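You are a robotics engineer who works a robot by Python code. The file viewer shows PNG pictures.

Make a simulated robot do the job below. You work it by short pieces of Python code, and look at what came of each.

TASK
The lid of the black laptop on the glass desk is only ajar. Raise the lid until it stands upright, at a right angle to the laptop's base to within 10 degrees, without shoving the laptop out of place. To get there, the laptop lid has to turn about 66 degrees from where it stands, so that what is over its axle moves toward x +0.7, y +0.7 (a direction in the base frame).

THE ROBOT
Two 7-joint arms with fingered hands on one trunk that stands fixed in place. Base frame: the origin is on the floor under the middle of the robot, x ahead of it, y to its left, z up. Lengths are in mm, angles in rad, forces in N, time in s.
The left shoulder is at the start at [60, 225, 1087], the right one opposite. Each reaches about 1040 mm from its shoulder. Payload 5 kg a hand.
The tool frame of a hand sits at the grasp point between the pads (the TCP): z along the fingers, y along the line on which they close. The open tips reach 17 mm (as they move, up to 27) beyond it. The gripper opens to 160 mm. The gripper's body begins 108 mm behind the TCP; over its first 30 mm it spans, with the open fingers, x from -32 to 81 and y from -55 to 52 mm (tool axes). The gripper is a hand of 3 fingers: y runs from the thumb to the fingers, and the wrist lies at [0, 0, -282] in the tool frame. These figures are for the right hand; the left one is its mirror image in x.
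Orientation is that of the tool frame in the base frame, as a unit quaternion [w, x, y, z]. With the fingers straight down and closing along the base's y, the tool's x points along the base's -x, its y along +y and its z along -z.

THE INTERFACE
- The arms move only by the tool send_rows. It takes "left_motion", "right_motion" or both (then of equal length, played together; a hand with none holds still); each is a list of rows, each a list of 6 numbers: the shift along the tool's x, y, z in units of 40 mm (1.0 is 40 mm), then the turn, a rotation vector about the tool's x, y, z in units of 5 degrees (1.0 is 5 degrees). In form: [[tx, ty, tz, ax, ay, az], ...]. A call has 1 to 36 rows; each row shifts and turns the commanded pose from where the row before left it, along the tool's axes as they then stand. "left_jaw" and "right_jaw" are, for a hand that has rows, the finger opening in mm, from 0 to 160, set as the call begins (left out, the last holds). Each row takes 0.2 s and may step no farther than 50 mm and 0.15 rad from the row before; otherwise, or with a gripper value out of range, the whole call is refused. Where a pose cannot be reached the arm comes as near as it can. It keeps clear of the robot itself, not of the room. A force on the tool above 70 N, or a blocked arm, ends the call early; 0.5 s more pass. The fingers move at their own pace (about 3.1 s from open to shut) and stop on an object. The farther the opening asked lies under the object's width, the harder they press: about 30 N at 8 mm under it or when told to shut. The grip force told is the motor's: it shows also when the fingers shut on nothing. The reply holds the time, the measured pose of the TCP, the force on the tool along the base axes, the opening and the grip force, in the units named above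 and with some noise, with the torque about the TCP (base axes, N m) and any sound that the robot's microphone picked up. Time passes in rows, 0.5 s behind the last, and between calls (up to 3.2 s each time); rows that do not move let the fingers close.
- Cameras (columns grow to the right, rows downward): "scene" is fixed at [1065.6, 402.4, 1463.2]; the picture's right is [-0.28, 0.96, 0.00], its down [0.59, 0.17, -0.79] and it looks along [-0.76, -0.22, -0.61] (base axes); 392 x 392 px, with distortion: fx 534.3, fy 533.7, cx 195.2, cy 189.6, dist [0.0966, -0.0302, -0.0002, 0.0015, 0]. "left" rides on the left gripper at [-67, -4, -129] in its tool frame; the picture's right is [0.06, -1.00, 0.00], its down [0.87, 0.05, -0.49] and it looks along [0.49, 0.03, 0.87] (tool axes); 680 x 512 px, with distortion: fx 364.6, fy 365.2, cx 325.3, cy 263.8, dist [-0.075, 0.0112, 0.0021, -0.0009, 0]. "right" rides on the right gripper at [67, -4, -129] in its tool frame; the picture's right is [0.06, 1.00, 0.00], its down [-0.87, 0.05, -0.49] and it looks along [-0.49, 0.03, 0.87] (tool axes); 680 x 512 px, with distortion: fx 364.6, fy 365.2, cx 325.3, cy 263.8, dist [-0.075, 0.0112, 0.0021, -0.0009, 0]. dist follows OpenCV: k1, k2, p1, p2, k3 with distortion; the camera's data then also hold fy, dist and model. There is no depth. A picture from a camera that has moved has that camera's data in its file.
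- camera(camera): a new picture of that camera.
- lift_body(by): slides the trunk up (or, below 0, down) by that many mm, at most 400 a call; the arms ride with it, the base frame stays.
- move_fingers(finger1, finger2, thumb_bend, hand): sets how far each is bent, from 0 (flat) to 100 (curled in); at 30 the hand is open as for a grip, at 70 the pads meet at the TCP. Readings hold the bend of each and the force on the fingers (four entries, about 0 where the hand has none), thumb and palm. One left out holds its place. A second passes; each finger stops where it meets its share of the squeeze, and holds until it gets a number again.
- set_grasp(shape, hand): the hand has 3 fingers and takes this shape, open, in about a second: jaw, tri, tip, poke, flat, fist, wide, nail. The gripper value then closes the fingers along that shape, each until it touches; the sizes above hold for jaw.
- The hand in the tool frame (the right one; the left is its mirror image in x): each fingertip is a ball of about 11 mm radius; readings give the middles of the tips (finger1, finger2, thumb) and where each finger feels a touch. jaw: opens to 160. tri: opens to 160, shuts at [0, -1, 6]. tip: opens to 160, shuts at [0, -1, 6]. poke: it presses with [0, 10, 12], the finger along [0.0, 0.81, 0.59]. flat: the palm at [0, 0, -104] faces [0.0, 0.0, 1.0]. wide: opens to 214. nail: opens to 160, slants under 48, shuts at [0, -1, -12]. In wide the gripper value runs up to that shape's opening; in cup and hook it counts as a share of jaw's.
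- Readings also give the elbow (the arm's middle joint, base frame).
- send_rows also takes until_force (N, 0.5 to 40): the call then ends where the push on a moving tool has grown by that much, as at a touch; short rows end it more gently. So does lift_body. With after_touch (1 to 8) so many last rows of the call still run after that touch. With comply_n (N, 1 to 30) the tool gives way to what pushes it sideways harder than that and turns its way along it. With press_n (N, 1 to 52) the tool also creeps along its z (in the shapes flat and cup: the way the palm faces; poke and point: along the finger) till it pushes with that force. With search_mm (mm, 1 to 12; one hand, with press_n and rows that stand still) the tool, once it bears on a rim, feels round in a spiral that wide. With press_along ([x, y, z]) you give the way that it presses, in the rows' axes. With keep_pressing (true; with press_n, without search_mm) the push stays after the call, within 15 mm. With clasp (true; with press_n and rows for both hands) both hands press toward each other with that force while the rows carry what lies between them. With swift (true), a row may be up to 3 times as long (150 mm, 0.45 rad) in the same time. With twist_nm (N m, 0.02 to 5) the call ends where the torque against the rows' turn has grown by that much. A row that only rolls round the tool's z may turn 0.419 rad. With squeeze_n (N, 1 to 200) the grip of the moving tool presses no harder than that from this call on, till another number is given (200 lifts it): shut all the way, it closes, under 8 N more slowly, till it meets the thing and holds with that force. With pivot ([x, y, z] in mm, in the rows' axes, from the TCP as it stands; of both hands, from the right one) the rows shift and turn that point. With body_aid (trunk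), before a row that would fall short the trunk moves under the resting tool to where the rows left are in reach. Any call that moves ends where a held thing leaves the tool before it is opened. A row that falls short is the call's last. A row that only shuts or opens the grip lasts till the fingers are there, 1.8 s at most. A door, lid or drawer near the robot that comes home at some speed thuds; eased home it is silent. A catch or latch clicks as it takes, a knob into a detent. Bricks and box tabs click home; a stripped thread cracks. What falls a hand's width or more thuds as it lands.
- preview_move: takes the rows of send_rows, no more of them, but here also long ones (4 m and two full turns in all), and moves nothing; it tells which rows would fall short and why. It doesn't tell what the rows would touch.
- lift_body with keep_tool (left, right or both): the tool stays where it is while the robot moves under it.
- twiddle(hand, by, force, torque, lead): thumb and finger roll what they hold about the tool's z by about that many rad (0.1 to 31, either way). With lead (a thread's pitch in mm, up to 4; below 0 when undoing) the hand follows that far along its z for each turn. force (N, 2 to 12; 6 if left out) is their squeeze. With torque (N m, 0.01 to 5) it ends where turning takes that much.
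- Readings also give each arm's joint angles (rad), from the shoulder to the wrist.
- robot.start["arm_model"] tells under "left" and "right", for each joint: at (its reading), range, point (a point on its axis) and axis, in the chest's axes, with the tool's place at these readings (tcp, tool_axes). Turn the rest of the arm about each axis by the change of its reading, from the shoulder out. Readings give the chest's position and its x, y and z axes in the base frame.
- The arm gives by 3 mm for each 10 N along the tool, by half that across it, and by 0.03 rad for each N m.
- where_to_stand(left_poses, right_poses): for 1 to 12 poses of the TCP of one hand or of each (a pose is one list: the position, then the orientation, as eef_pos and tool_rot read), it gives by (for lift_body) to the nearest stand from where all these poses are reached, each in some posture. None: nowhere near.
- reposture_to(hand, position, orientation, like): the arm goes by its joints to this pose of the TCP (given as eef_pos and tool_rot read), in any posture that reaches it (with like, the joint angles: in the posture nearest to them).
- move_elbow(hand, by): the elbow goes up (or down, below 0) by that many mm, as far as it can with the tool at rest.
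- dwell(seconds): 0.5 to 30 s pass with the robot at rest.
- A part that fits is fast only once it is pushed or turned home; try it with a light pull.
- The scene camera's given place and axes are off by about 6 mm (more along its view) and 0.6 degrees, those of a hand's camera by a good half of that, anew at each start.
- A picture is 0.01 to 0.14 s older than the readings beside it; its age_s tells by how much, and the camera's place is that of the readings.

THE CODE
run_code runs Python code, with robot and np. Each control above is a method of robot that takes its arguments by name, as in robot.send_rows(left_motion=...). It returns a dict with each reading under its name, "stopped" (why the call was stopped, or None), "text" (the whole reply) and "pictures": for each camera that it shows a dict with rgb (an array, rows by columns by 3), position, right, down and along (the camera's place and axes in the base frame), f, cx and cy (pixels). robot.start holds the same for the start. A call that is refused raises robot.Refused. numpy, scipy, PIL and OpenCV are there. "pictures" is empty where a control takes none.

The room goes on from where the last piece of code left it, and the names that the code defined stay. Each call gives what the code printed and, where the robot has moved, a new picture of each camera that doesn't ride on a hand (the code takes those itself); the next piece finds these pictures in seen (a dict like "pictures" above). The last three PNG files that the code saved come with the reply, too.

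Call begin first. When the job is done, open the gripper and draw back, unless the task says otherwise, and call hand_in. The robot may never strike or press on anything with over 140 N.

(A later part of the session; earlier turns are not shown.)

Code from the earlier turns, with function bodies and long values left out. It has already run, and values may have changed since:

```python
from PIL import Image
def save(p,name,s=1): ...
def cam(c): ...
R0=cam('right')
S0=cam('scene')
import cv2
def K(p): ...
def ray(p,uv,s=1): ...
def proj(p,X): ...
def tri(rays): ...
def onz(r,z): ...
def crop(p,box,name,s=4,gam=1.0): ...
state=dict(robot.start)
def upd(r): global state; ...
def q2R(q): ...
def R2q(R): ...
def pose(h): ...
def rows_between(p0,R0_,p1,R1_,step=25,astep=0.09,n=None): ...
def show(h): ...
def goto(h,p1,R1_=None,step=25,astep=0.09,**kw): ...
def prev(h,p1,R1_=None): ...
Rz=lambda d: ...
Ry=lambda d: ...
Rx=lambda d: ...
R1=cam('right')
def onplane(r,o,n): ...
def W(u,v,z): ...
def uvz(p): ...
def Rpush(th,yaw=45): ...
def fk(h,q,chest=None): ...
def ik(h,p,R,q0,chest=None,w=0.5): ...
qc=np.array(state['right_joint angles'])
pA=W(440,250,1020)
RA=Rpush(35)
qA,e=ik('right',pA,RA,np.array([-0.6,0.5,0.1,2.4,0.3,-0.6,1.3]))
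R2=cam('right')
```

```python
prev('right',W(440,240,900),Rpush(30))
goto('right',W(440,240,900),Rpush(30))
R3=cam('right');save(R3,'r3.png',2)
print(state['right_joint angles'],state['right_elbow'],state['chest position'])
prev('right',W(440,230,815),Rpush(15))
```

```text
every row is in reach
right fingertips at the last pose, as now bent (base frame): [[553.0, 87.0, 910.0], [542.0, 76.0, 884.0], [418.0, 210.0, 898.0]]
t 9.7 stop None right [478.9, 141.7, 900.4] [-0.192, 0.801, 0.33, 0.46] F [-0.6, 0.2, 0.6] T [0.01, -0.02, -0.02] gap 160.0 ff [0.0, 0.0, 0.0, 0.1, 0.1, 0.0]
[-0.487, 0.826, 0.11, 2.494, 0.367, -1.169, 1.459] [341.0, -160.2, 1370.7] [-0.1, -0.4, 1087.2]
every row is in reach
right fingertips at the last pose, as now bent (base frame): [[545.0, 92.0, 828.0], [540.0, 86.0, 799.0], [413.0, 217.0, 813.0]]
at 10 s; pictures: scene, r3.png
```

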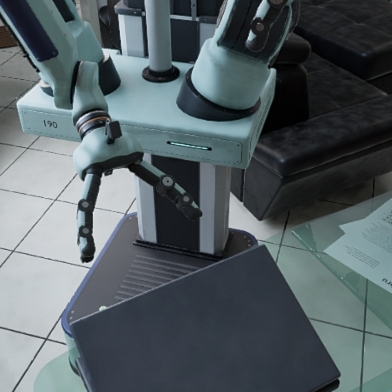

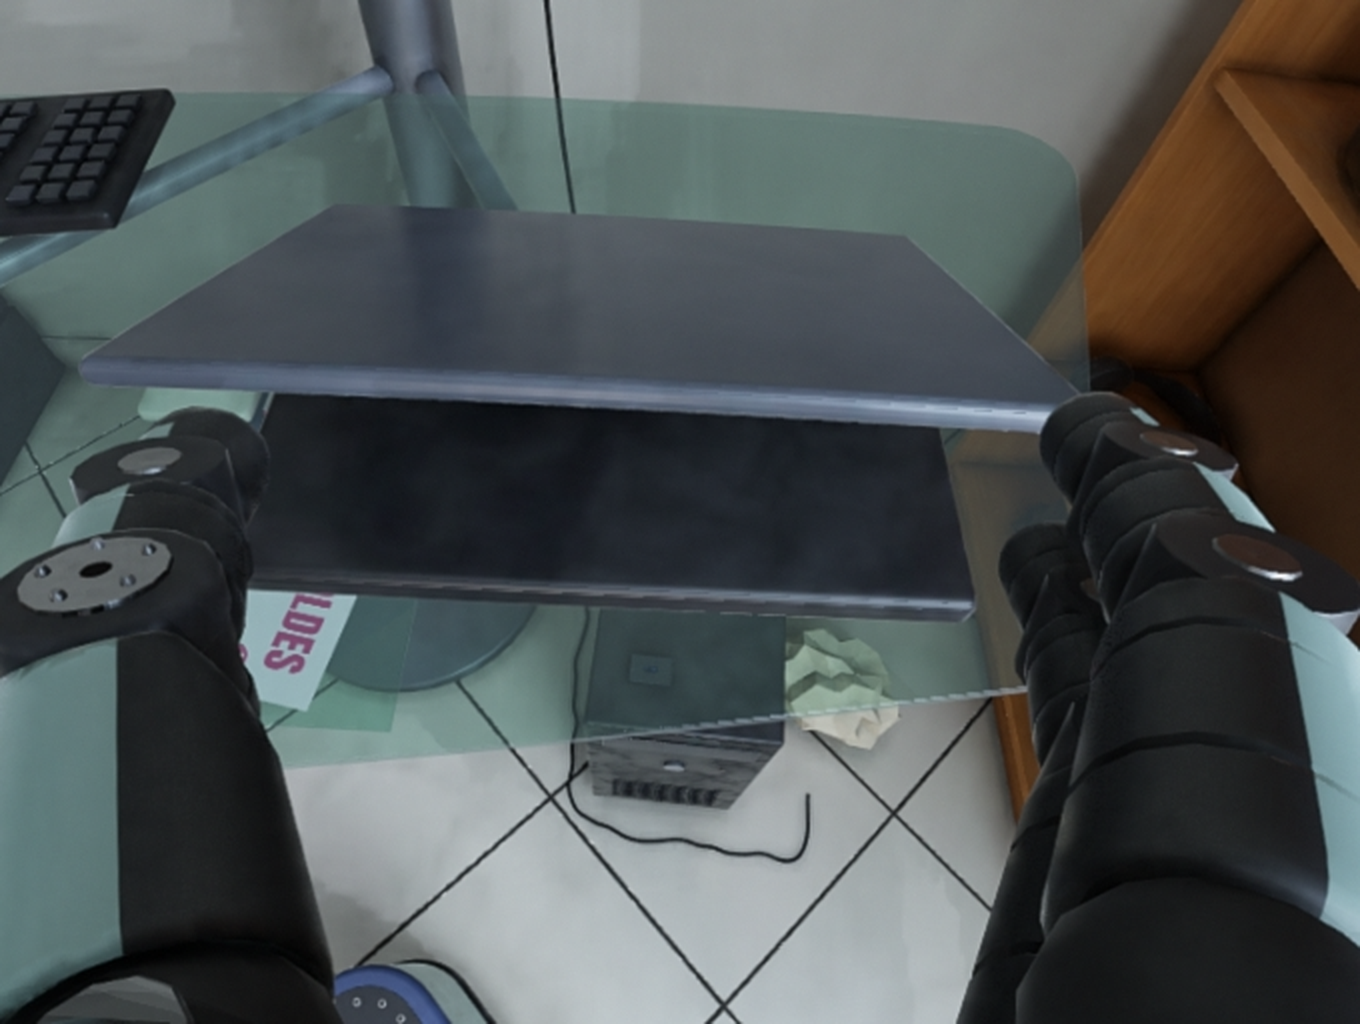

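```python
goto('right',W(440,230,815),Rpush(15),until_force=8)
R4=cam('right');save(R4,'r4.png',2)
print(state['right_joint angles'],state['right_elbow'],state['chest position'])
```

```text
t 13.7 stop None right [475.5, 149.9, 815.3] [-0.232, 0.733, 0.304, 0.563] F [-0.8, 0.1, -1.6] T [-0.03, 0.0, 0.01] gap 160.0 ff [0.1, 0.0, 0.0, 0.1, 0.1, 0.0]
[-0.29, 1.307, 0.112, 2.396, 0.363, -1.922, 1.634] [442.0, -136.1, 1192.5] [1.3, -0.2, 1088.3]
at 14 s; pictures: scene, r4.png
```

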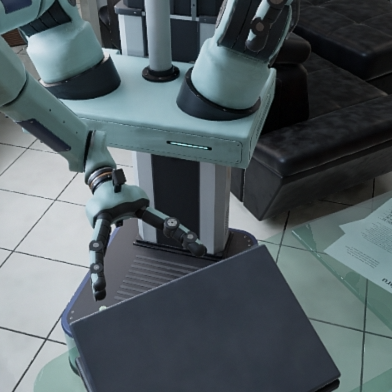

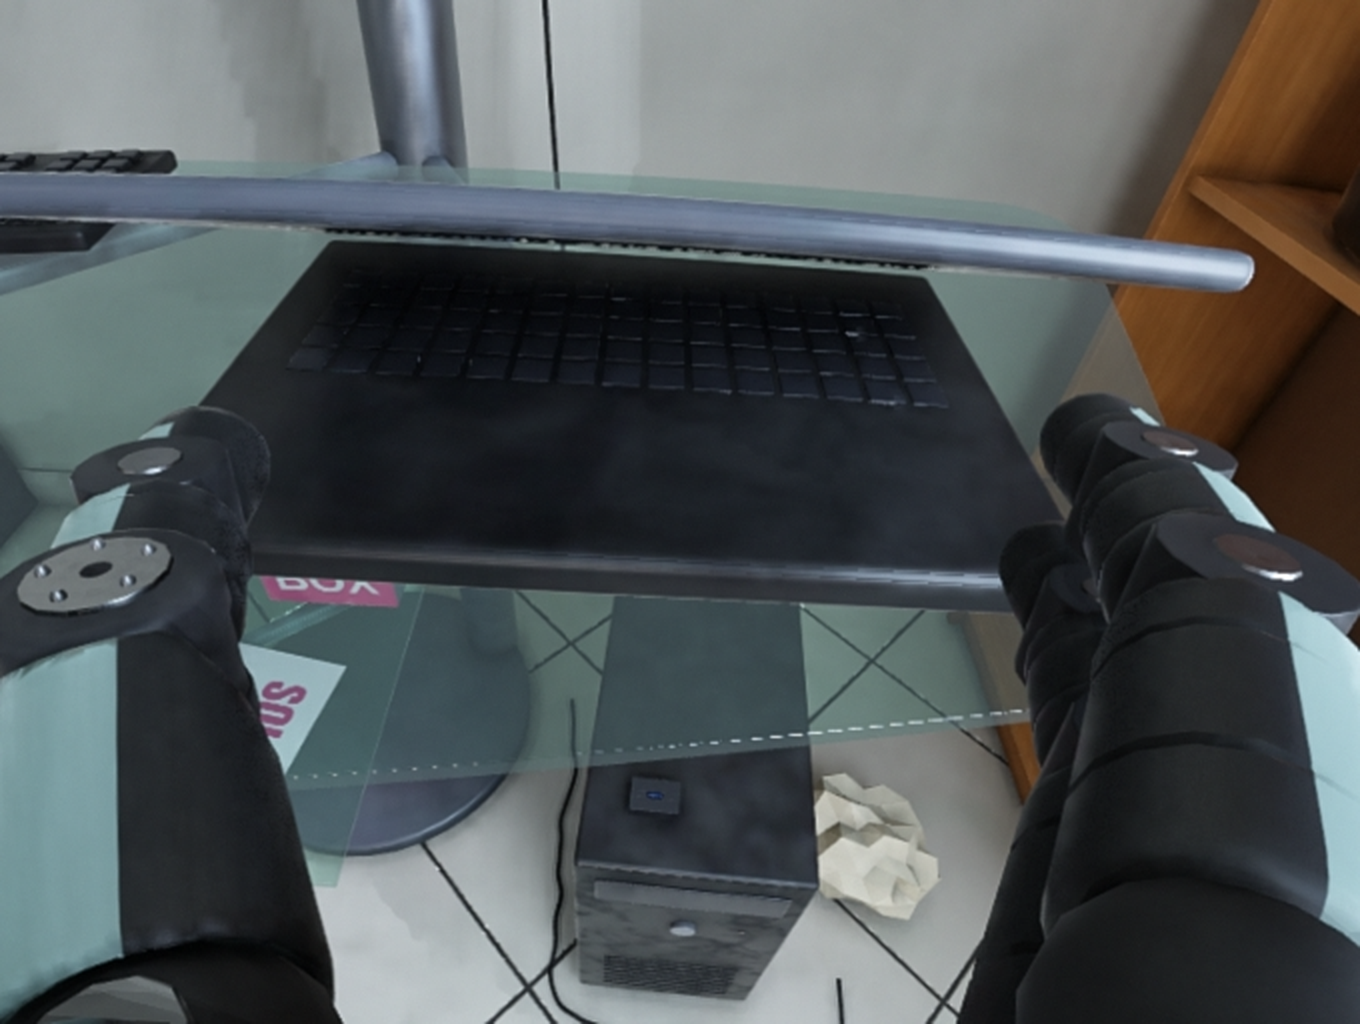

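```python
def T(name,*obs):
    X,e=tri([ray(*o) for o in obs]);print(name,uvz(X).round(1),e);return X
FRm=T('FR mid',(R1,(487,428),2),(R2,(932,547),2),(R4,(1253,271),2),(R0,(504,336),1.5))
FLm=T('FL mid',(R1,(973,457),2),(R3,(80,370),2),(R0,(882,35),1.5))
HLt=T('HL top',(R1,(868,564),2),(R2,(367,299),2),(R3,(334,205),2),(R0,(909,237),1.5),(S0,(850,937),2.5))
HRt=T('HR top',(R1,(526,546),2),(R2,(840,327),2),(R3,(906,236),2),(R0,(625,431),1.5))
BRt=T('BR top',(R1,(511,322),2),(R2,(865,645),2),(R3,(974,604),2),(R0,(490,277),1.5))
BLt=T('BL top',(R1,(940,349),2),(R2,(296,617),2),(R0,(794,26),1.5))
for px in ((330,242),(928,279),(289,368),(947,406),(600,558)):
    print(px,uvz(onz(ray(R4,px,2),BRt[2])).round(1))
crop(R4,(120,80,560,330),'r4.png',3,0.55)
```

```text
FR mid [513.  387.1 844.6] [1.7, 3.4, 1.2, 1.5]
FL mid [514.3  49.1 839.8] [2.1, 2.0, 1.2]
HL top [726.6  49.9 748.7] [4.0, 5.2, 2.5, 4.4, 0.7]
HR top [711.1 382.1 765.3] [2.8, 5.4, 1.2, 2.2]
BR top [492.9 385.2 742.6] [3.8, 6.0, 1.0, 3.7]
BL top [505.2  38.8 707.4] [1.6, 4.0, 4.3]
(330, 242) [712.6  59.1 742.6]
(928, 279) [715.7 386.8 742.6]
(289, 368) [589.1  84.  742.6]
(947, 406) [590.6 360.8 742.6]
(600, 558) [491.5 219.4 742.6]
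at 14 s; pictures: r4.png
```

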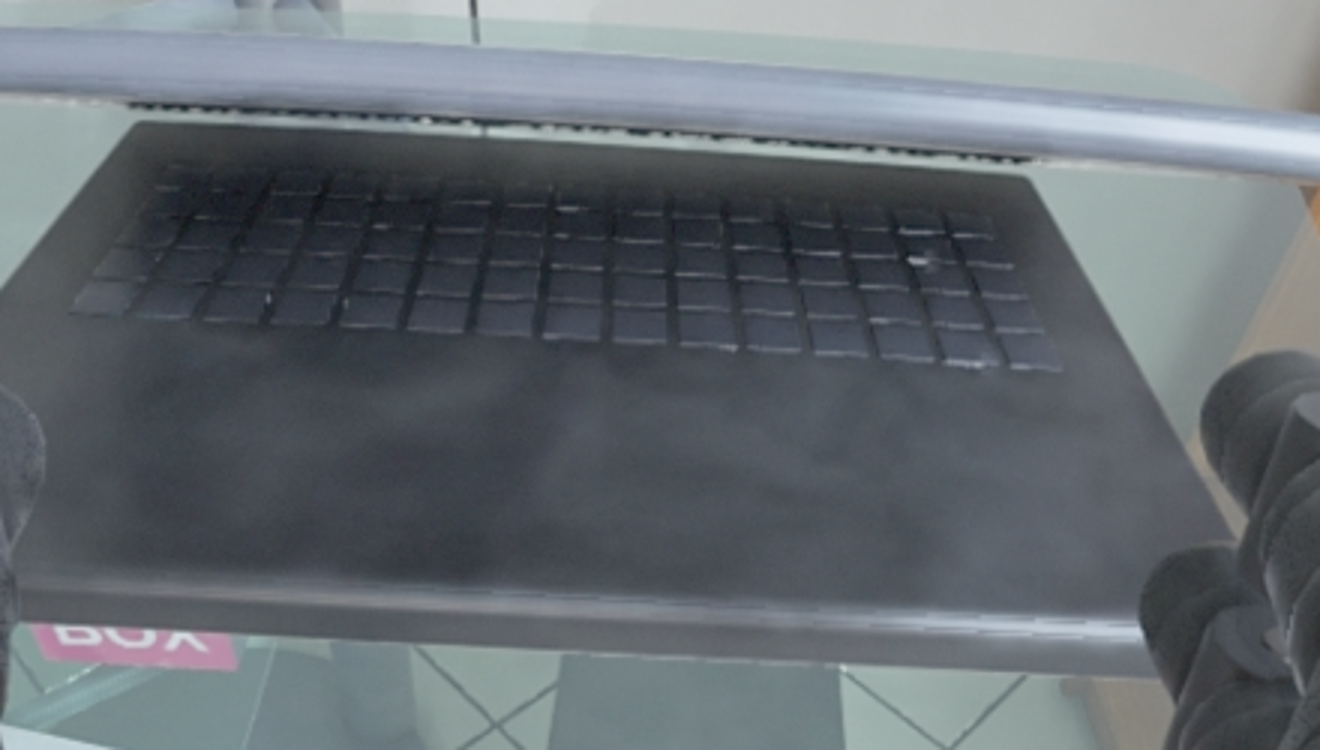

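```python
r=upd(robot.send_rows(right_motion=[[0]*6]*16,right_jaw=0));show('right')
print(state['right_fingertips'])
goto('right',W(450,222,785),Rpush(12),step=10,until_force=5)
goto('right',W(490,222,785),Rpush(12),step=10,until_force=4)
R5=cam('right');save(R5,'r5.png',2)
```

```text
t 21.9 stop None right [475.5, 149.8, 815.2] [-0.231, 0.733, 0.304, 0.562] F [-0.6, 0.7, 0.1] T [0.0, 0.03, -0.01] gap 0.0 ff [0.1, 0.1, 0.1, 0.0, 0.0, 0.0]
[[14.5, 2.9, 4.6], [-15.7, 3.0, 5.1], [0.6, -4.7, 2.4]]
t 23.6 stop None right [475.4, 158.9, 783.7] [-0.242, 0.718, 0.295, 0.582] F [0.6, -0.3, -1.0] T [-0.01, 0.0, -0.01] gap 0.0 ff [0.1, 0.1, 0.0, 0.1, 0.0, 0.0]
t 25.7 stop None right [502.8, 191.0, 786.9] [-0.242, 0.716, 0.302, 0.581] F [-0.1, 0.3, -0.9] T [0.02, -0.01, 0.01] gap 0.0 ff [0.1, 0.0, 0.0, 0.1, 0.0, 0.1]
at 26 s; pictures: scene, r5.png
```

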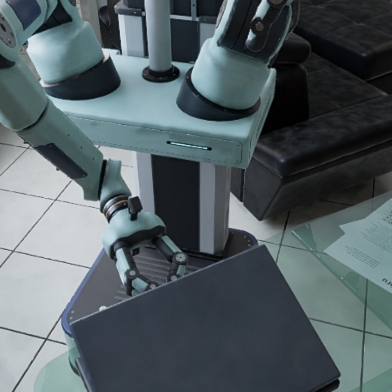

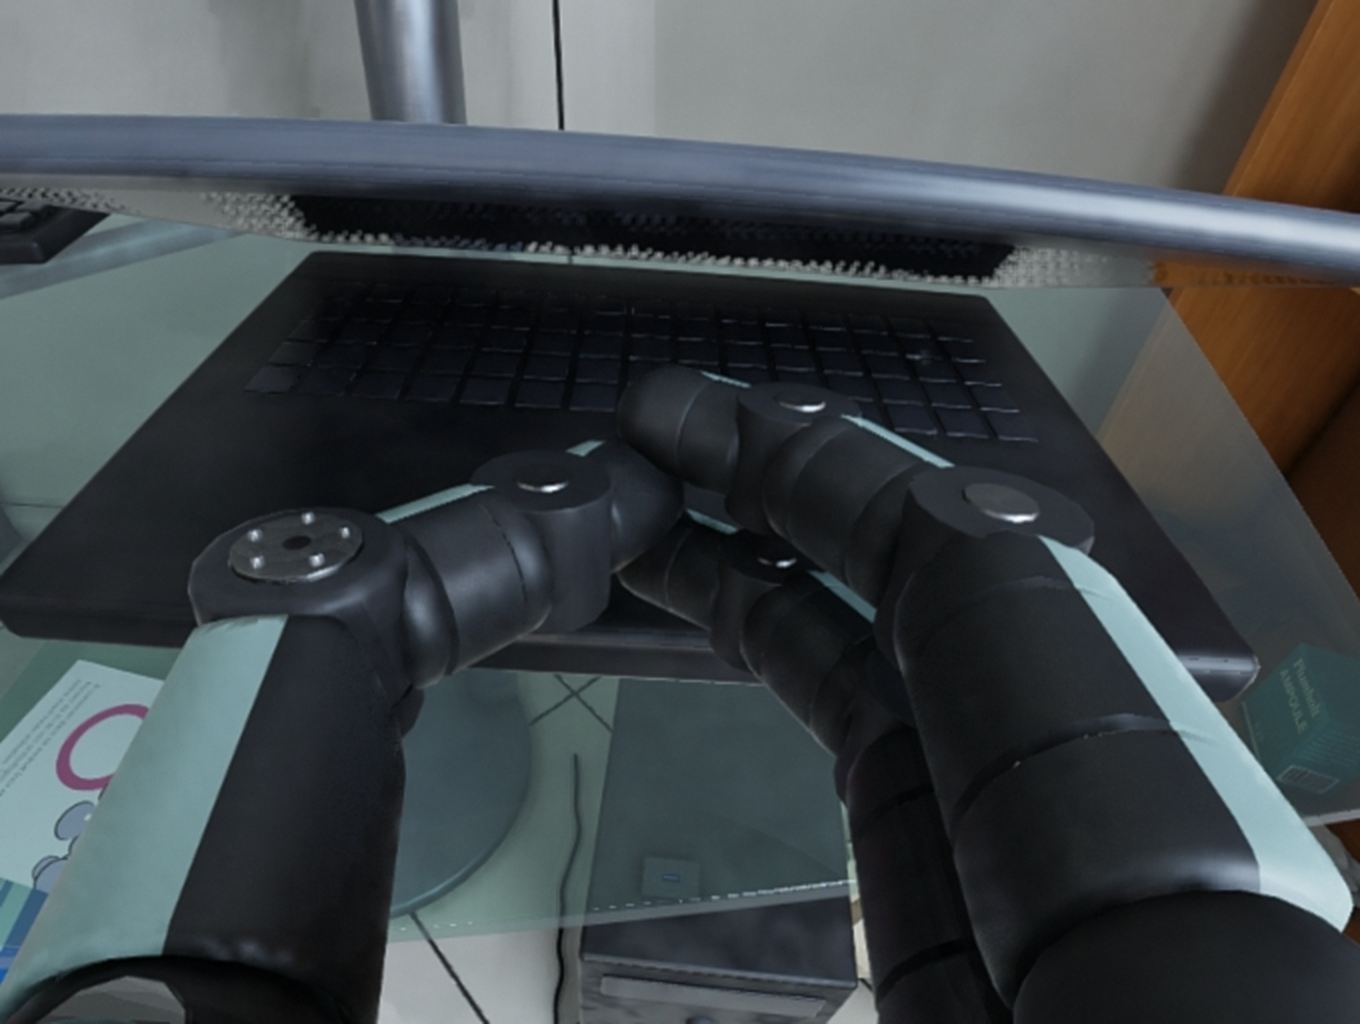

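```python
TIP=np.array([14.5,3,4.6])
def tip(h='right'):
    p,R=pose(h);return uvz(p+R.apply(state[h+'_fingertips'][0]))
def still(h='right',n=4):
    r=upd(robot.send_rows(**{h+'_motion':[[0]*6]*n}));return uvz(r[h+'_wrist_force'])
goto('right',W(526,222,786),Rpush(12),step=8,until_force=4)
print('tip',tip(),'F0',still())
R6=cam('right');S6=cam('scene')
for z in (794,799,804,809):
    goto('right',W(526,222,z),Rpush(12),step=3)
    F=still();print('tip',tip(),'F',F)
    if np.linalg.norm(F)>6: break
R7=cam('right');save(R6,'r6.png',1.5);save(R7,'r7.png',1.5)
```

```text
t 27.7 stop None right [528.9, 215.8, 784.9] [-0.239, 0.717, 0.298, 0.583] F [0.4, 0.0, -0.7] T [0.0, -0.04, -0.01] gap 0.0 ff [0.0, 0.0, 0.1, 0.1, 0.1, 0.0]
tip [534.065 224.243 798.156] F0 [-1.273  0.283  0.5  ]
t 29.7 stop None right [529.1, 213.7, 794.2] [-0.242, 0.718, 0.295, 0.582] F [0.7, 0.3, -0.1] T [-0.04, -0.01, -0.02] gap 0.0 ff [0.0, 0.0, 0.1, 0.1, 0.0, 0.0]
tip [532.781 225.782 807.535] F [ 0.071  0.071 -0.1  ]
t 31.3 stop None right [527.9, 217.4, 798.1] [-0.242, 0.718, 0.295, 0.582] F [-0.8, -0.7, 0.3] T [-0.04, -0.03, 0.03] gap 0.0 ff [0.1, 0.1, 0.1, 0.1, 0.0, 0.0]
tip [534.337 222.529 811.235] F [-0.354  0.071 -0.2  ]
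t 33.1 stop None right [529.2, 213.3, 803.6] [-0.239, 0.718, 0.299, 0.581] F [0.0, 0.8, -2.8] T [-0.05, 0.04, -0.02] gap 0.0 ff [0.0, 0.0, 0.0, 0.0, 0.1, 0.1]
tip [532.848 224.797 817.516] F [-0.778 -0.354 -4.4  ]
t 34.7 stop None right [530.7, 215.7, 809.4] [-0.24, 0.719, 0.301, 0.579] F [1.0, -1.5, -5.3] T [0.0, 0.05, 0.0] gap 0.0 ff [0.1, 0.1, 0.0, 0.0, 0.0, 0.1]
tip [536.19  225.38  823.518] F [ 0.071  1.344 -4.8  ]
at 36 s; pictures: scene, r6.png, r7.png
```

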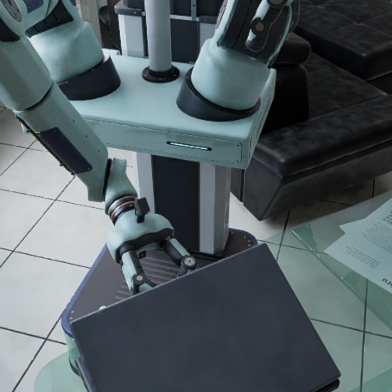

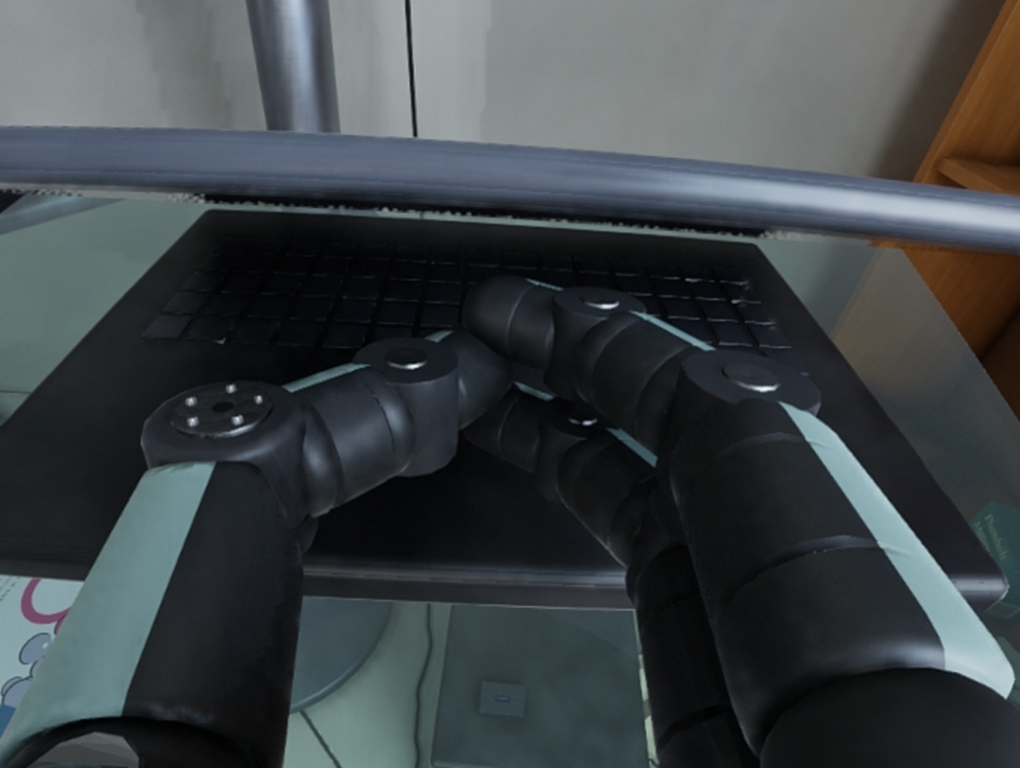

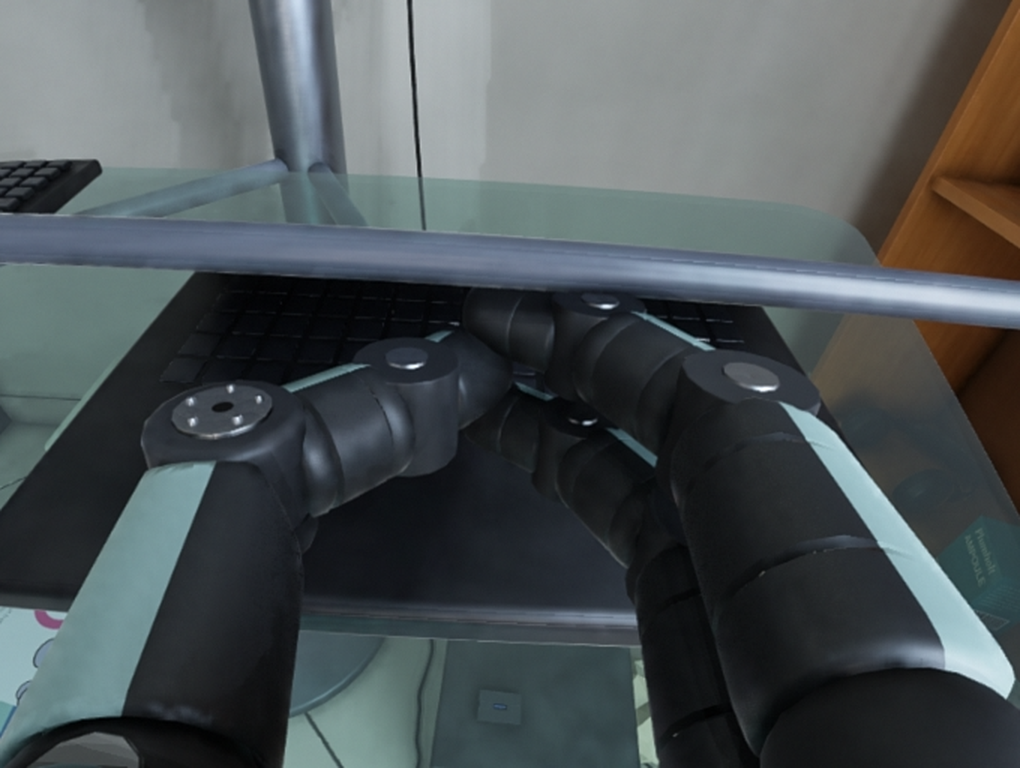

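```python
H=np.array([715.,748.])
def tcp_for(phi,s,th,v=224):
    f=np.radians(phi);e=np.array([-np.cos(f),np.sin(f)]);n=np.array([np.sin(f),np.cos(f)])
    c=H+s*e-15*n;R=Rpush(th)
    return W(c[0],v,c[1])-R.apply(TIP),R
def phi_now():
    t=tip();d=np.array([t[0],t[2]])-H;r=np.linalg.norm(d)
    return np.degrees(np.arctan2(d[1],-d[0])+np.arcsin(15/r)),np.sqrt(r*r-225)
print(phi_now())
def overlay(p,name,s=1.5,phi=None,gam=0.7):
    a=(255*(p['rgb']/255.)**gam).astype(np.uint8)
    a=cv2.resize(a,None,fx=s,fy=s,interpolation=cv2.INTER_CUBIC)
    def poly(P,col):
        for i in range(len(P)):
            X=np.linspace(W(*P[i]),W(*P[(i+1)%len(P)]),40)
            d=X-p['position'];ok=(d@p['along'])/np.linalg.norm(d,axis=1)>0.6
            if ok.any():
                for x,y in (proj(p,X[ok])+.5)*s-.5: cv2.circle(a,(int(round(x)),int(round(y))),1,col,-1)
    poly([(491.5,53,742.6),(491.5,386,742.6),(715,386,742.6),(713,53,742.6)],(255,255,0))
    if phi is not None:
        f=np.radians(phi);t=H+223*np.array([-np.cos(f),np.sin(f)])
        poly([(H[0],50,H[1]),(H[0],386,H[1]),(t[0],386,t[1]),(t[0],50,t[1])],(255,0,0))
    Image.fromarray(a).save(name)
def sfun(phi): return np.interp(phi,[25,50,90],[194,194,182])
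def thfun(phi): return np.interp(phi,[25,40,90],[12,12,25])
def arc(phi1,dphi=1.5,**kw):
    phi0,_=phi_now();n=max(1,int(np.ceil(abs(phi1-phi0)/dphi)))
    p,R=pose('right');rows=[]
    for f in np.linspace(phi0,phi1,n+1)[1:]:
        p1,R1_=tcp_for(f,sfun(f),thfun(f));rows+=rows_between(p,R,p1,R1_,n=1);p,R=p1,R1_
    r=upd(robot.send_rows(right_motion=rows,**kw));show('right')
    print('F',still(),'phi,s',phi_now(),'tip',tip())
arc(33,until_force=6)
R8=cam('right');overlay(R6,'r6.png');overlay(R8,'r8.png',phi=phi_now()[0])
```

```text
(np.float64(27.328370489456837), np.float64(193.52278146077583))
t 36.9 stop None right [534.0, 221.4, 827.1] [-0.243, 0.719, 0.297, 0.579] F [-0.7, -1.3, -4.3] T [-0.03, 0.01, -0.04] gap 0.0 ff [0.0, 0.1, 0.0, 0.1, 0.1, 0.0]
F [-1.202  1.202 -4.5  ] phi,s (np.float64(32.809299339022495), np.float64(195.26694585640504)) tip [542.755 224.168 841.197]
at 38 s; pictures: scene, r6.png, r8.png
```

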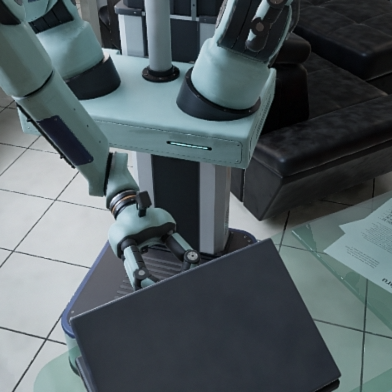

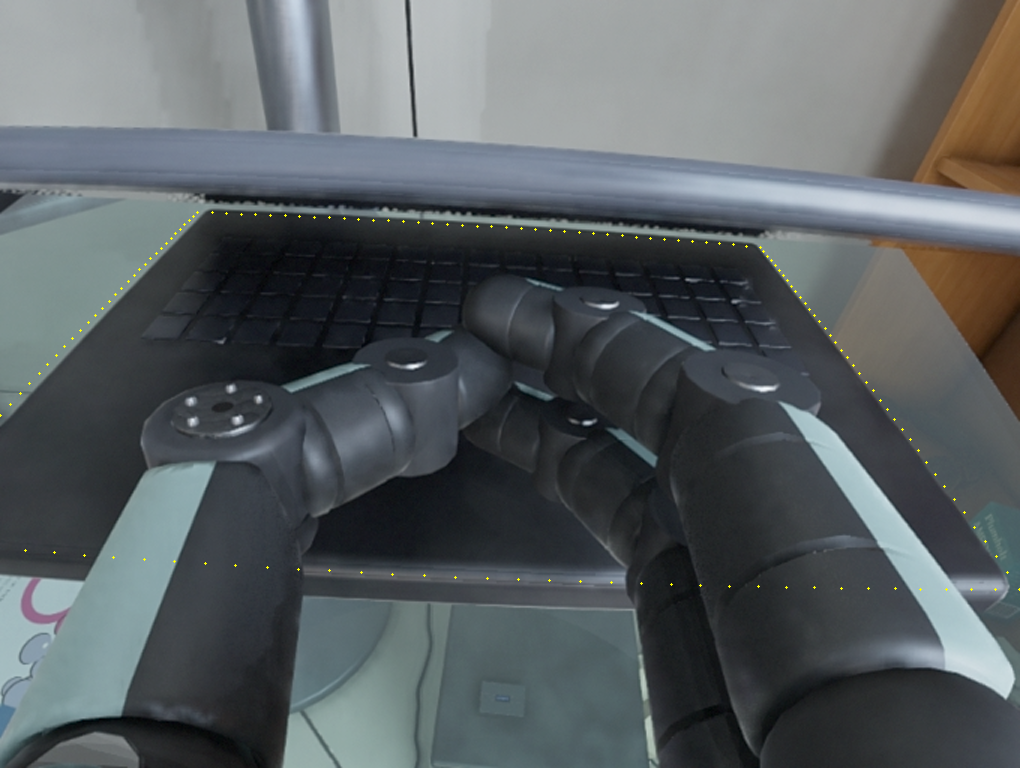

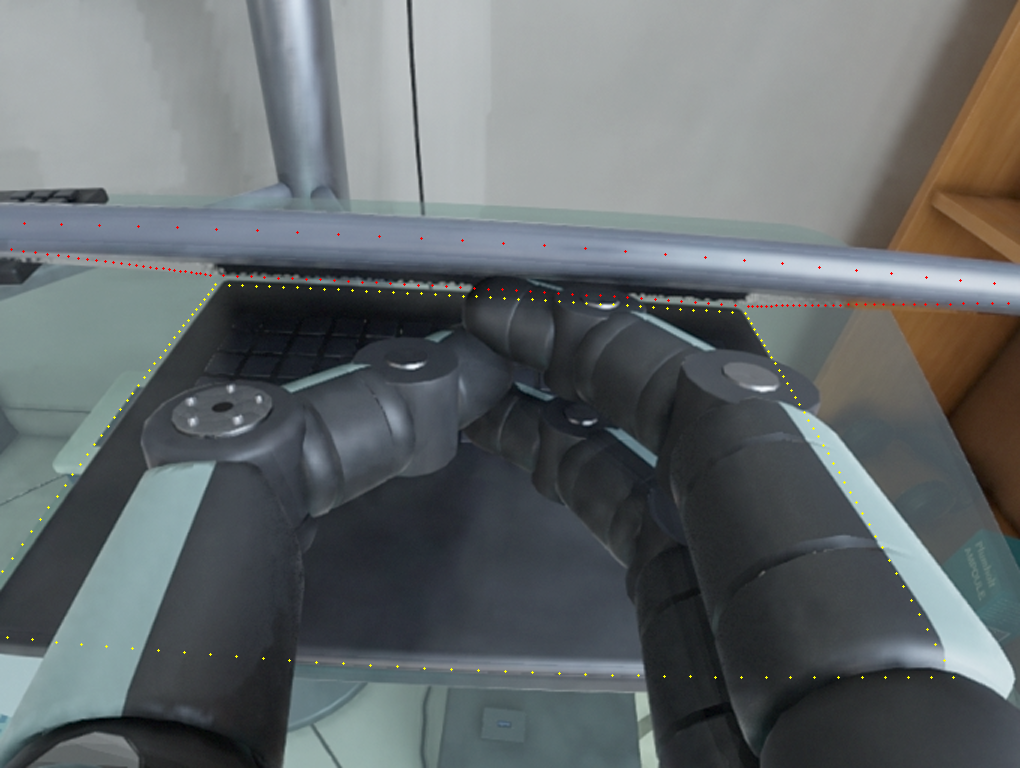

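```python
arc(45,until_force=6)
R9=cam('right');overlay(R9,'r9.png',phi=phi_now()[0])
arc(57,until_force=6)
R10=cam('right');overlay(R10,'r10.png',phi=phi_now()[0])
```

```text
t 40.1 stop None right [551.8, 239.2, 861.9] [-0.236, 0.723, 0.3, 0.575] F [-0.4, -0.6, -2.4] T [0.0, 0.03, -0.03] gap 0.0 ff [0.0, 0.0, 0.0, 0.0, 0.1, 0.1]
F [-1.131  0.283 -2.8  ] phi,s (np.float64(45.04433546149784), np.float64(195.26653270450302)) tip [566.418 222.844 875.583]
t 43.0 stop None right [573.6, 261.1, 889.2] [-0.229, 0.741, 0.307, 0.552] F [-2.6, -2.5, -0.8] T [0.01, -0.03, 0.0] gap 0.0 ff [0.0, 0.0, 0.0, 0.1, 0.0, 0.0]
F [-2.758 -0.212 -1.9  ] phi,s (np.float64(57.308515060161724), np.float64(193.0076643160934)) tip [598.13  222.662 902.332]
at 44 s; pictures: scene, r9.png, r10.png
```

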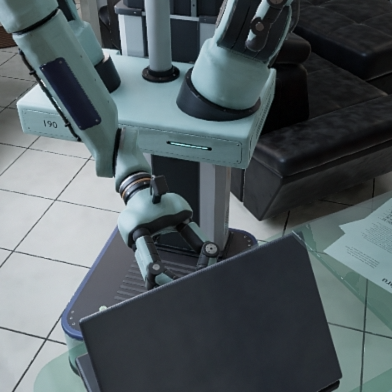

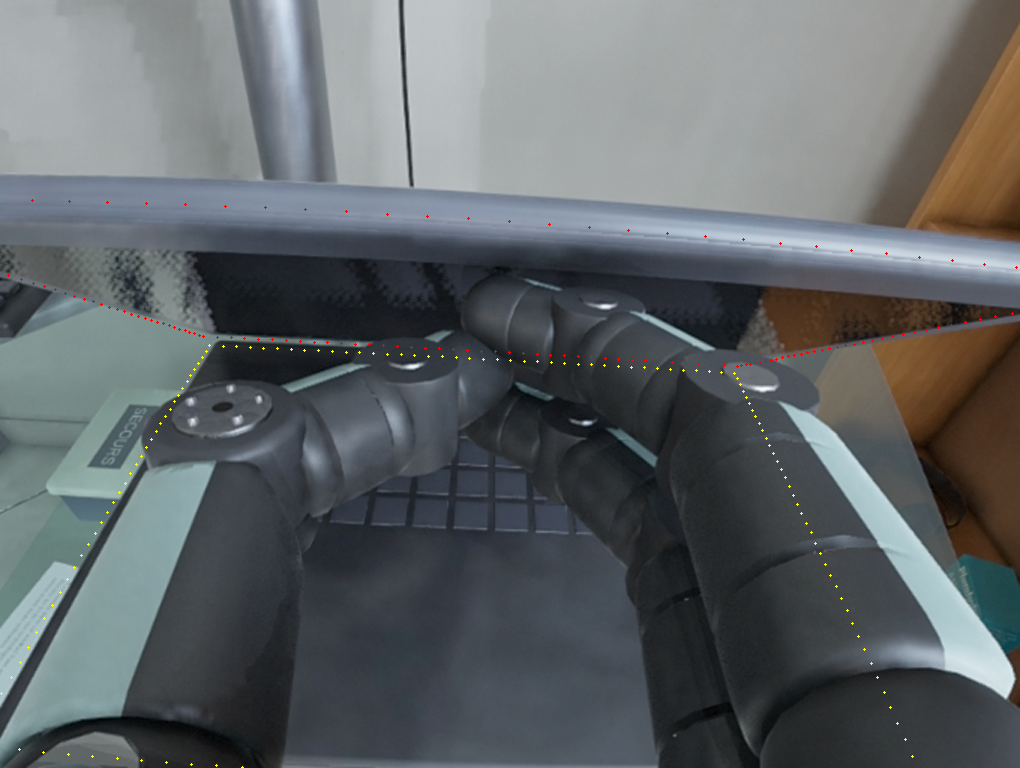

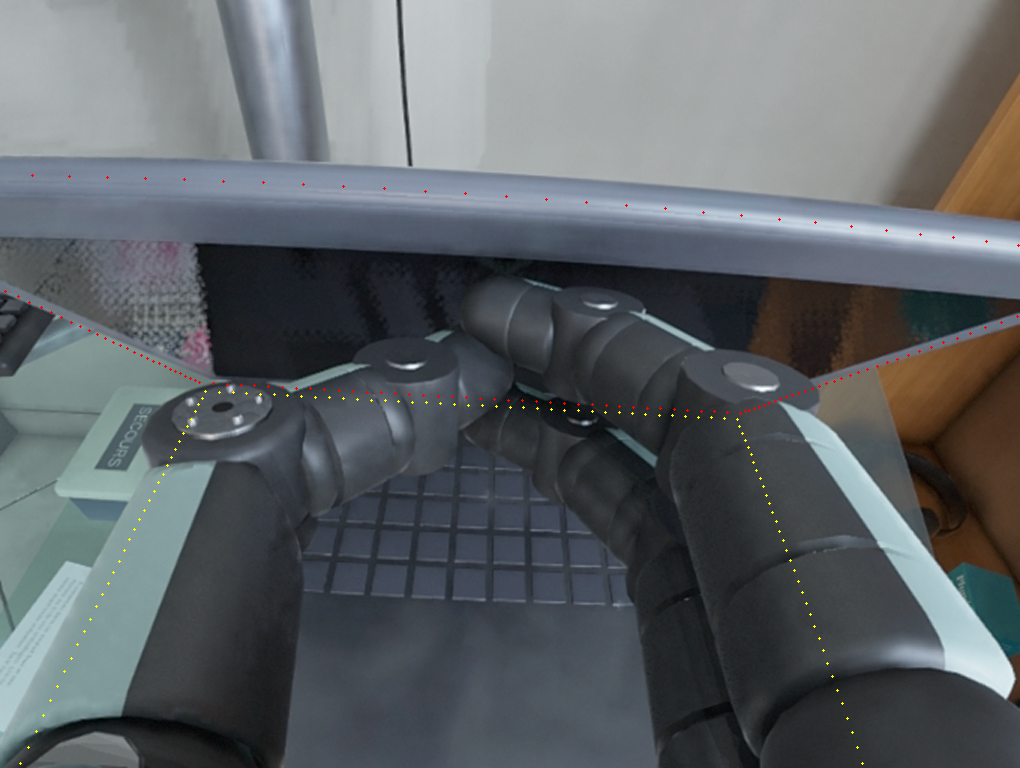

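```python
def keyline(p,px,s=1.5): return uvz(onz(ray(p,px,s),742.6)).round(1)
print(keyline(R6,(320,347)),keyline(R9,(460,529)),keyline(R10,(460,601)))
arc(68,until_force=4)
R11=cam('right');overlay(R11,'r11.png',phi=phi_now()[0])
if not state['stopped']:
    arc(79,until_force=4)
R12=cam('right');overlay(R12,'r12.png',phi=phi_now()[0])
S12=cam('scene');overlay(S12,'s12.png',s=2.5,phi=phi_now()[0])
```

```text
[590.2 155.1 742.6] [589.5 215.3 742.6] [590.  217.3 742.6]
t 45.9 stop None right [594.0, 283.0, 906.1] [-0.224, 0.752, 0.313, 0.535] F [-3.0, -1.7, -0.6] T [0.06, -0.01, 0.0] gap 0.0 ff [0.0, 0.1, 0.0, 0.1, 0.0, 0.0]
F [-3.96  -0.707 -0.9  ] phi,s (np.float64(67.65776120877365), np.float64(190.89411134339437)) tip [628.56  221.693 918.862]
t 48.8 stop None right [621.3, 305.0, 914.9] [-0.214, 0.766, 0.317, 0.517] F [-2.3, -2.1, -0.2] T [-0.03, -0.04, -0.01] gap 0.0 ff [0.0, 0.1, 0.1, 0.0, 0.0, 0.0]
F [-2.758  0.778  0.3  ] phi,s (np.float64(78.76447697890627), np.float64(185.72379112469912)) tip [664.101 225.364 927.242]
at 50 s; pictures: scene, r11.png, r12.png, s12.png
```

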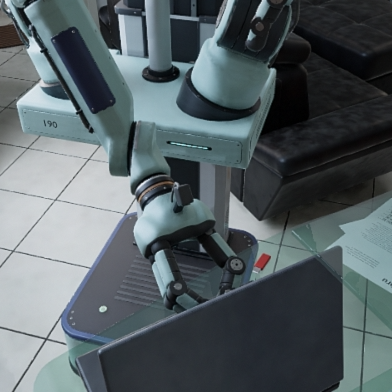

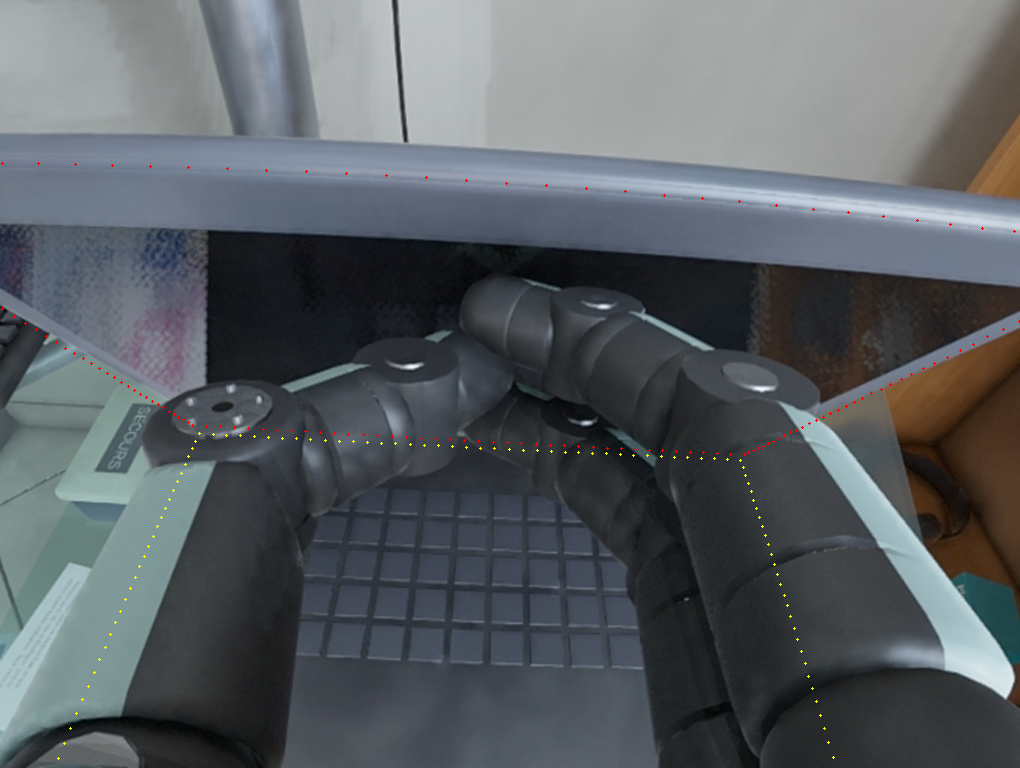

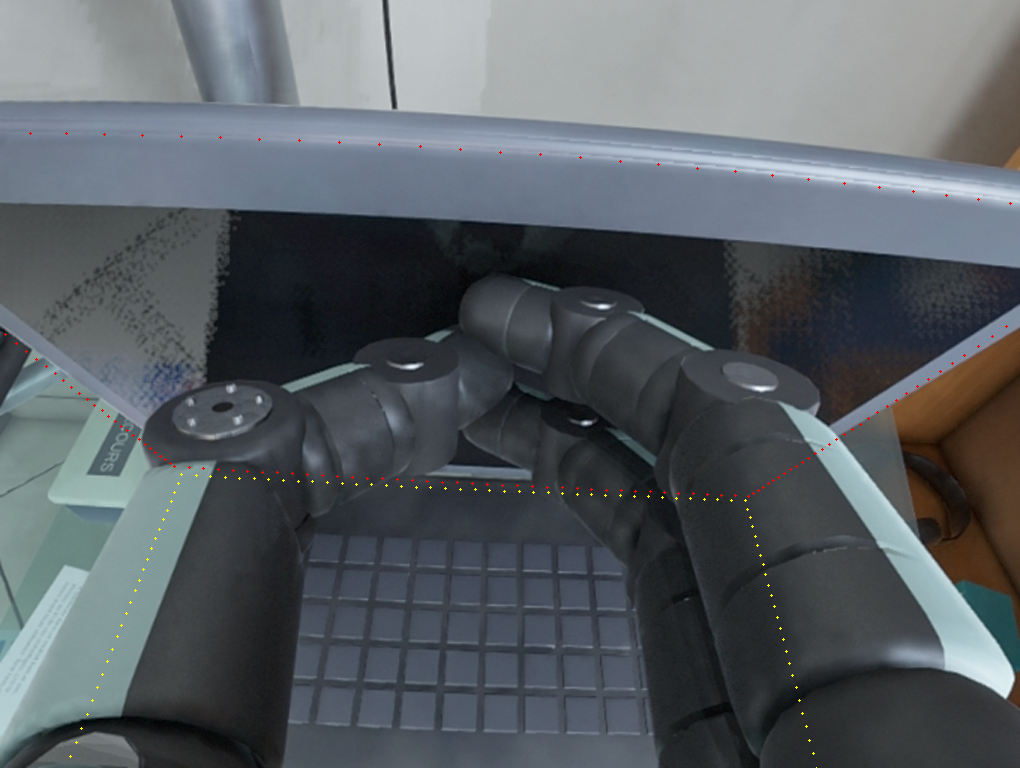

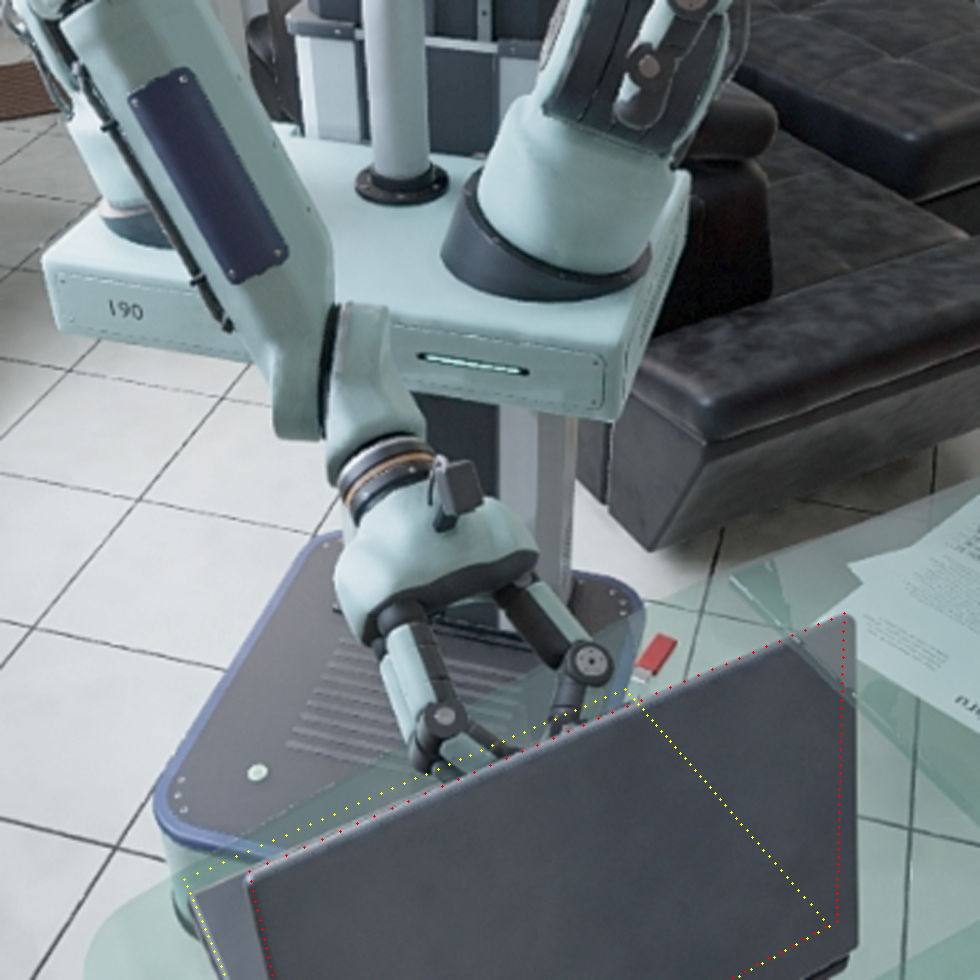

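```python
print(keyline(R11,(460,662)),keyline(R12,(460,731)))
arc(89,dphi=1.0,until_force=4)
R13=cam('right');overlay(R13,'r13.png',phi=phi_now()[0])
S13=cam('scene');overlay(S13,'s13.png',s=2.5,phi=phi_now()[0])
```

```text
[591.5 218.4 742.6] [590.8 222.1 742.6]
t 52.4 stop None right [641.1, 329.5, 918.5] [-0.205, 0.779, 0.321, 0.498] F [-1.6, -2.3, 1.0] T [0.03, -0.05, -0.02] gap 0.0 ff [0.0, 0.0, 0.1, 0.1, 0.1, 0.0]
F [-2.475  0.636  0.3  ] phi,s (np.float64(88.78113561489904), np.float64(182.72473419107575)) tip [696.117 221.983 930.364]
at 53 s; pictures: scene, r13.png, s13.png
```

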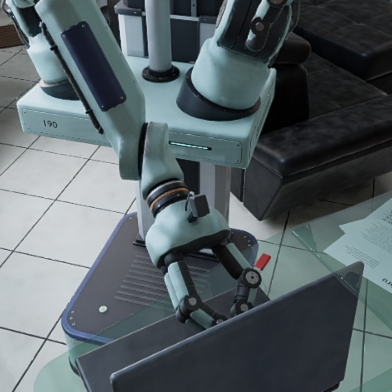

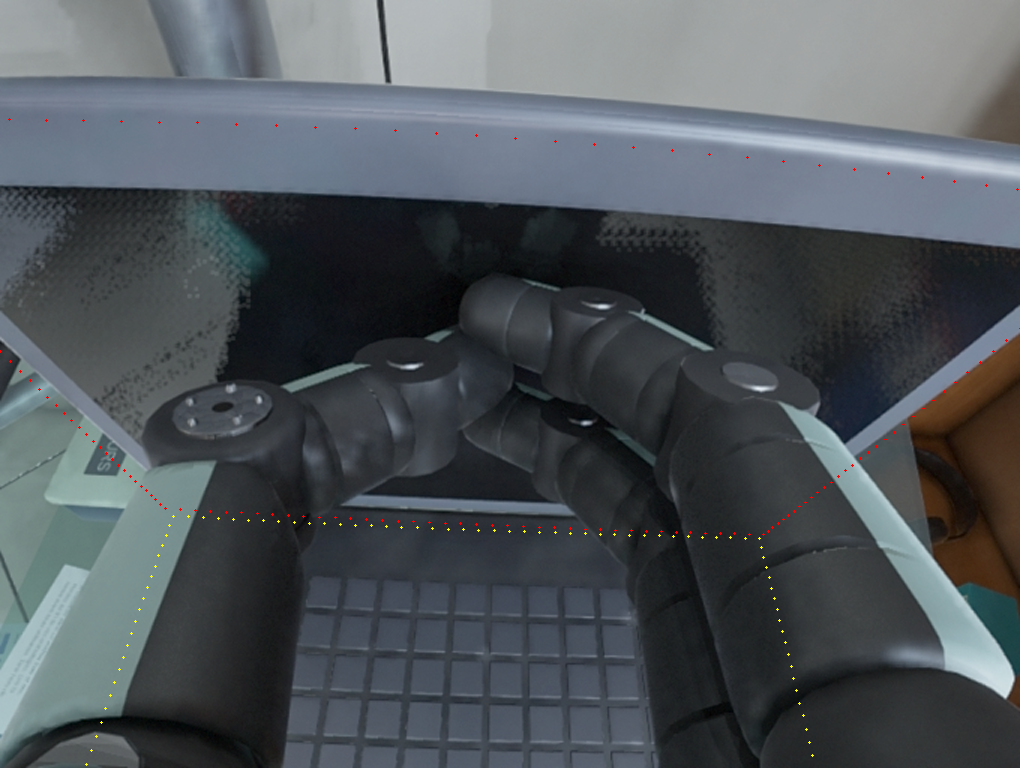

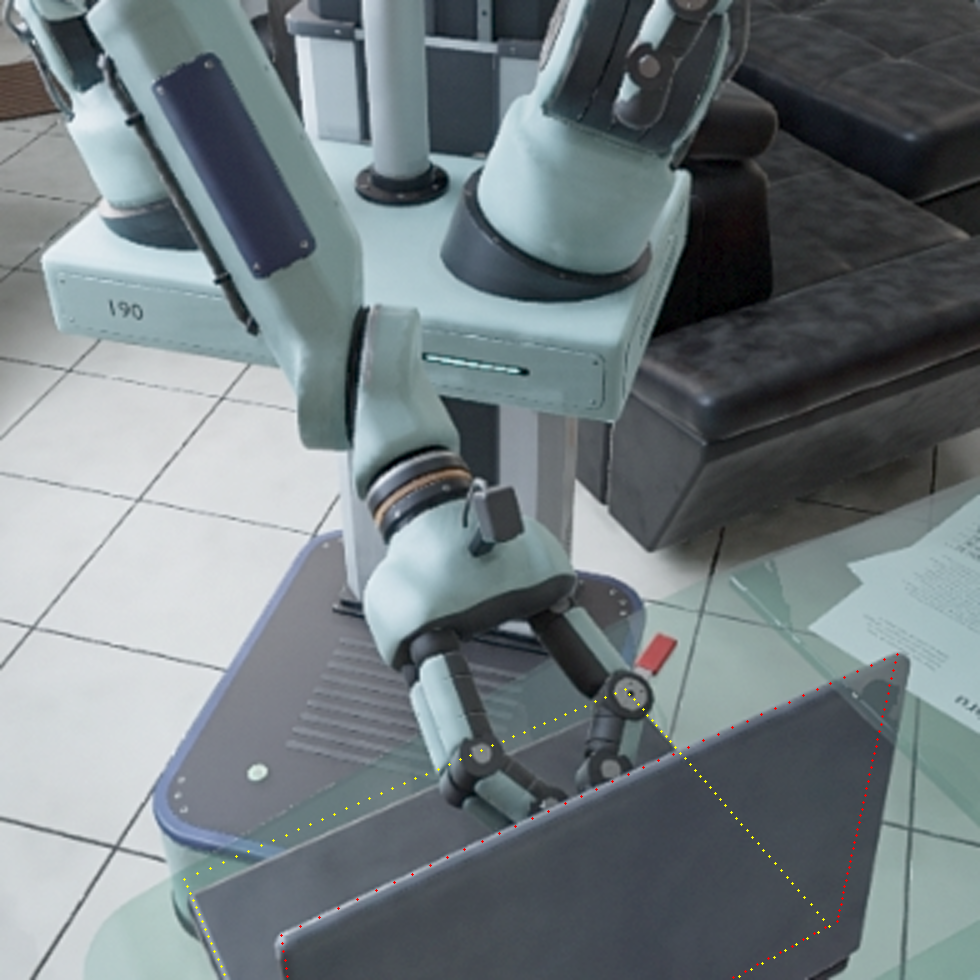

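```python
p,R=pose('right');q=uvz(p)
goto('right',W(q[0]-30,q[1],q[2]+3),R,step=6)
goto('right',W(540,240,990),Rpush(25),step=20)
r=upd(robot.send_rows(right_motion=[[0]*6]*16,right_jaw=160))
R14=cam('right');overlay(R14,'r14.png',s=2,phi=90)
goto('right',W(480,235,1060),Rpush(30),step=20)
R15=cam('right');overlay(R15,'r15.png',s=2,phi=90)
L15=cam('left');overlay(L15,'l15.png',s=1.5,phi=90)
S15=cam('scene')
```

```text
t 55.0 stop None right [620.5, 310.9, 921.0] [-0.205, 0.78, 0.321, 0.497] F [-0.4, -0.8, -0.1] T [-0.02, -0.01, 0.02] gap 0.0 ff [0.0, 0.1, 0.1, 0.0, 0.0, 0.0]
t 56.9 stop None right [551.0, 211.9, 987.5] [-0.207, 0.778, 0.324, 0.497] F [0.6, 0.9, -0.2] T [0.02, 0.0, 0.0] gap 0.0 ff [0.0, 0.0, 0.1, 0.0, 0.0, 0.1]
t 62.6 stop None right [507.8, 173.4, 1060.6] [-0.19, 0.801, 0.33, 0.462] F [-0.4, -1.3, 0.1] T [-0.01, 0.0, 0.01] gap 159.3 ff [0.0, 0.0, 0.1, 0.0, 0.1, 0.1]
at 63 s; pictures: scene, r14.png, r15.png, l15.png
```

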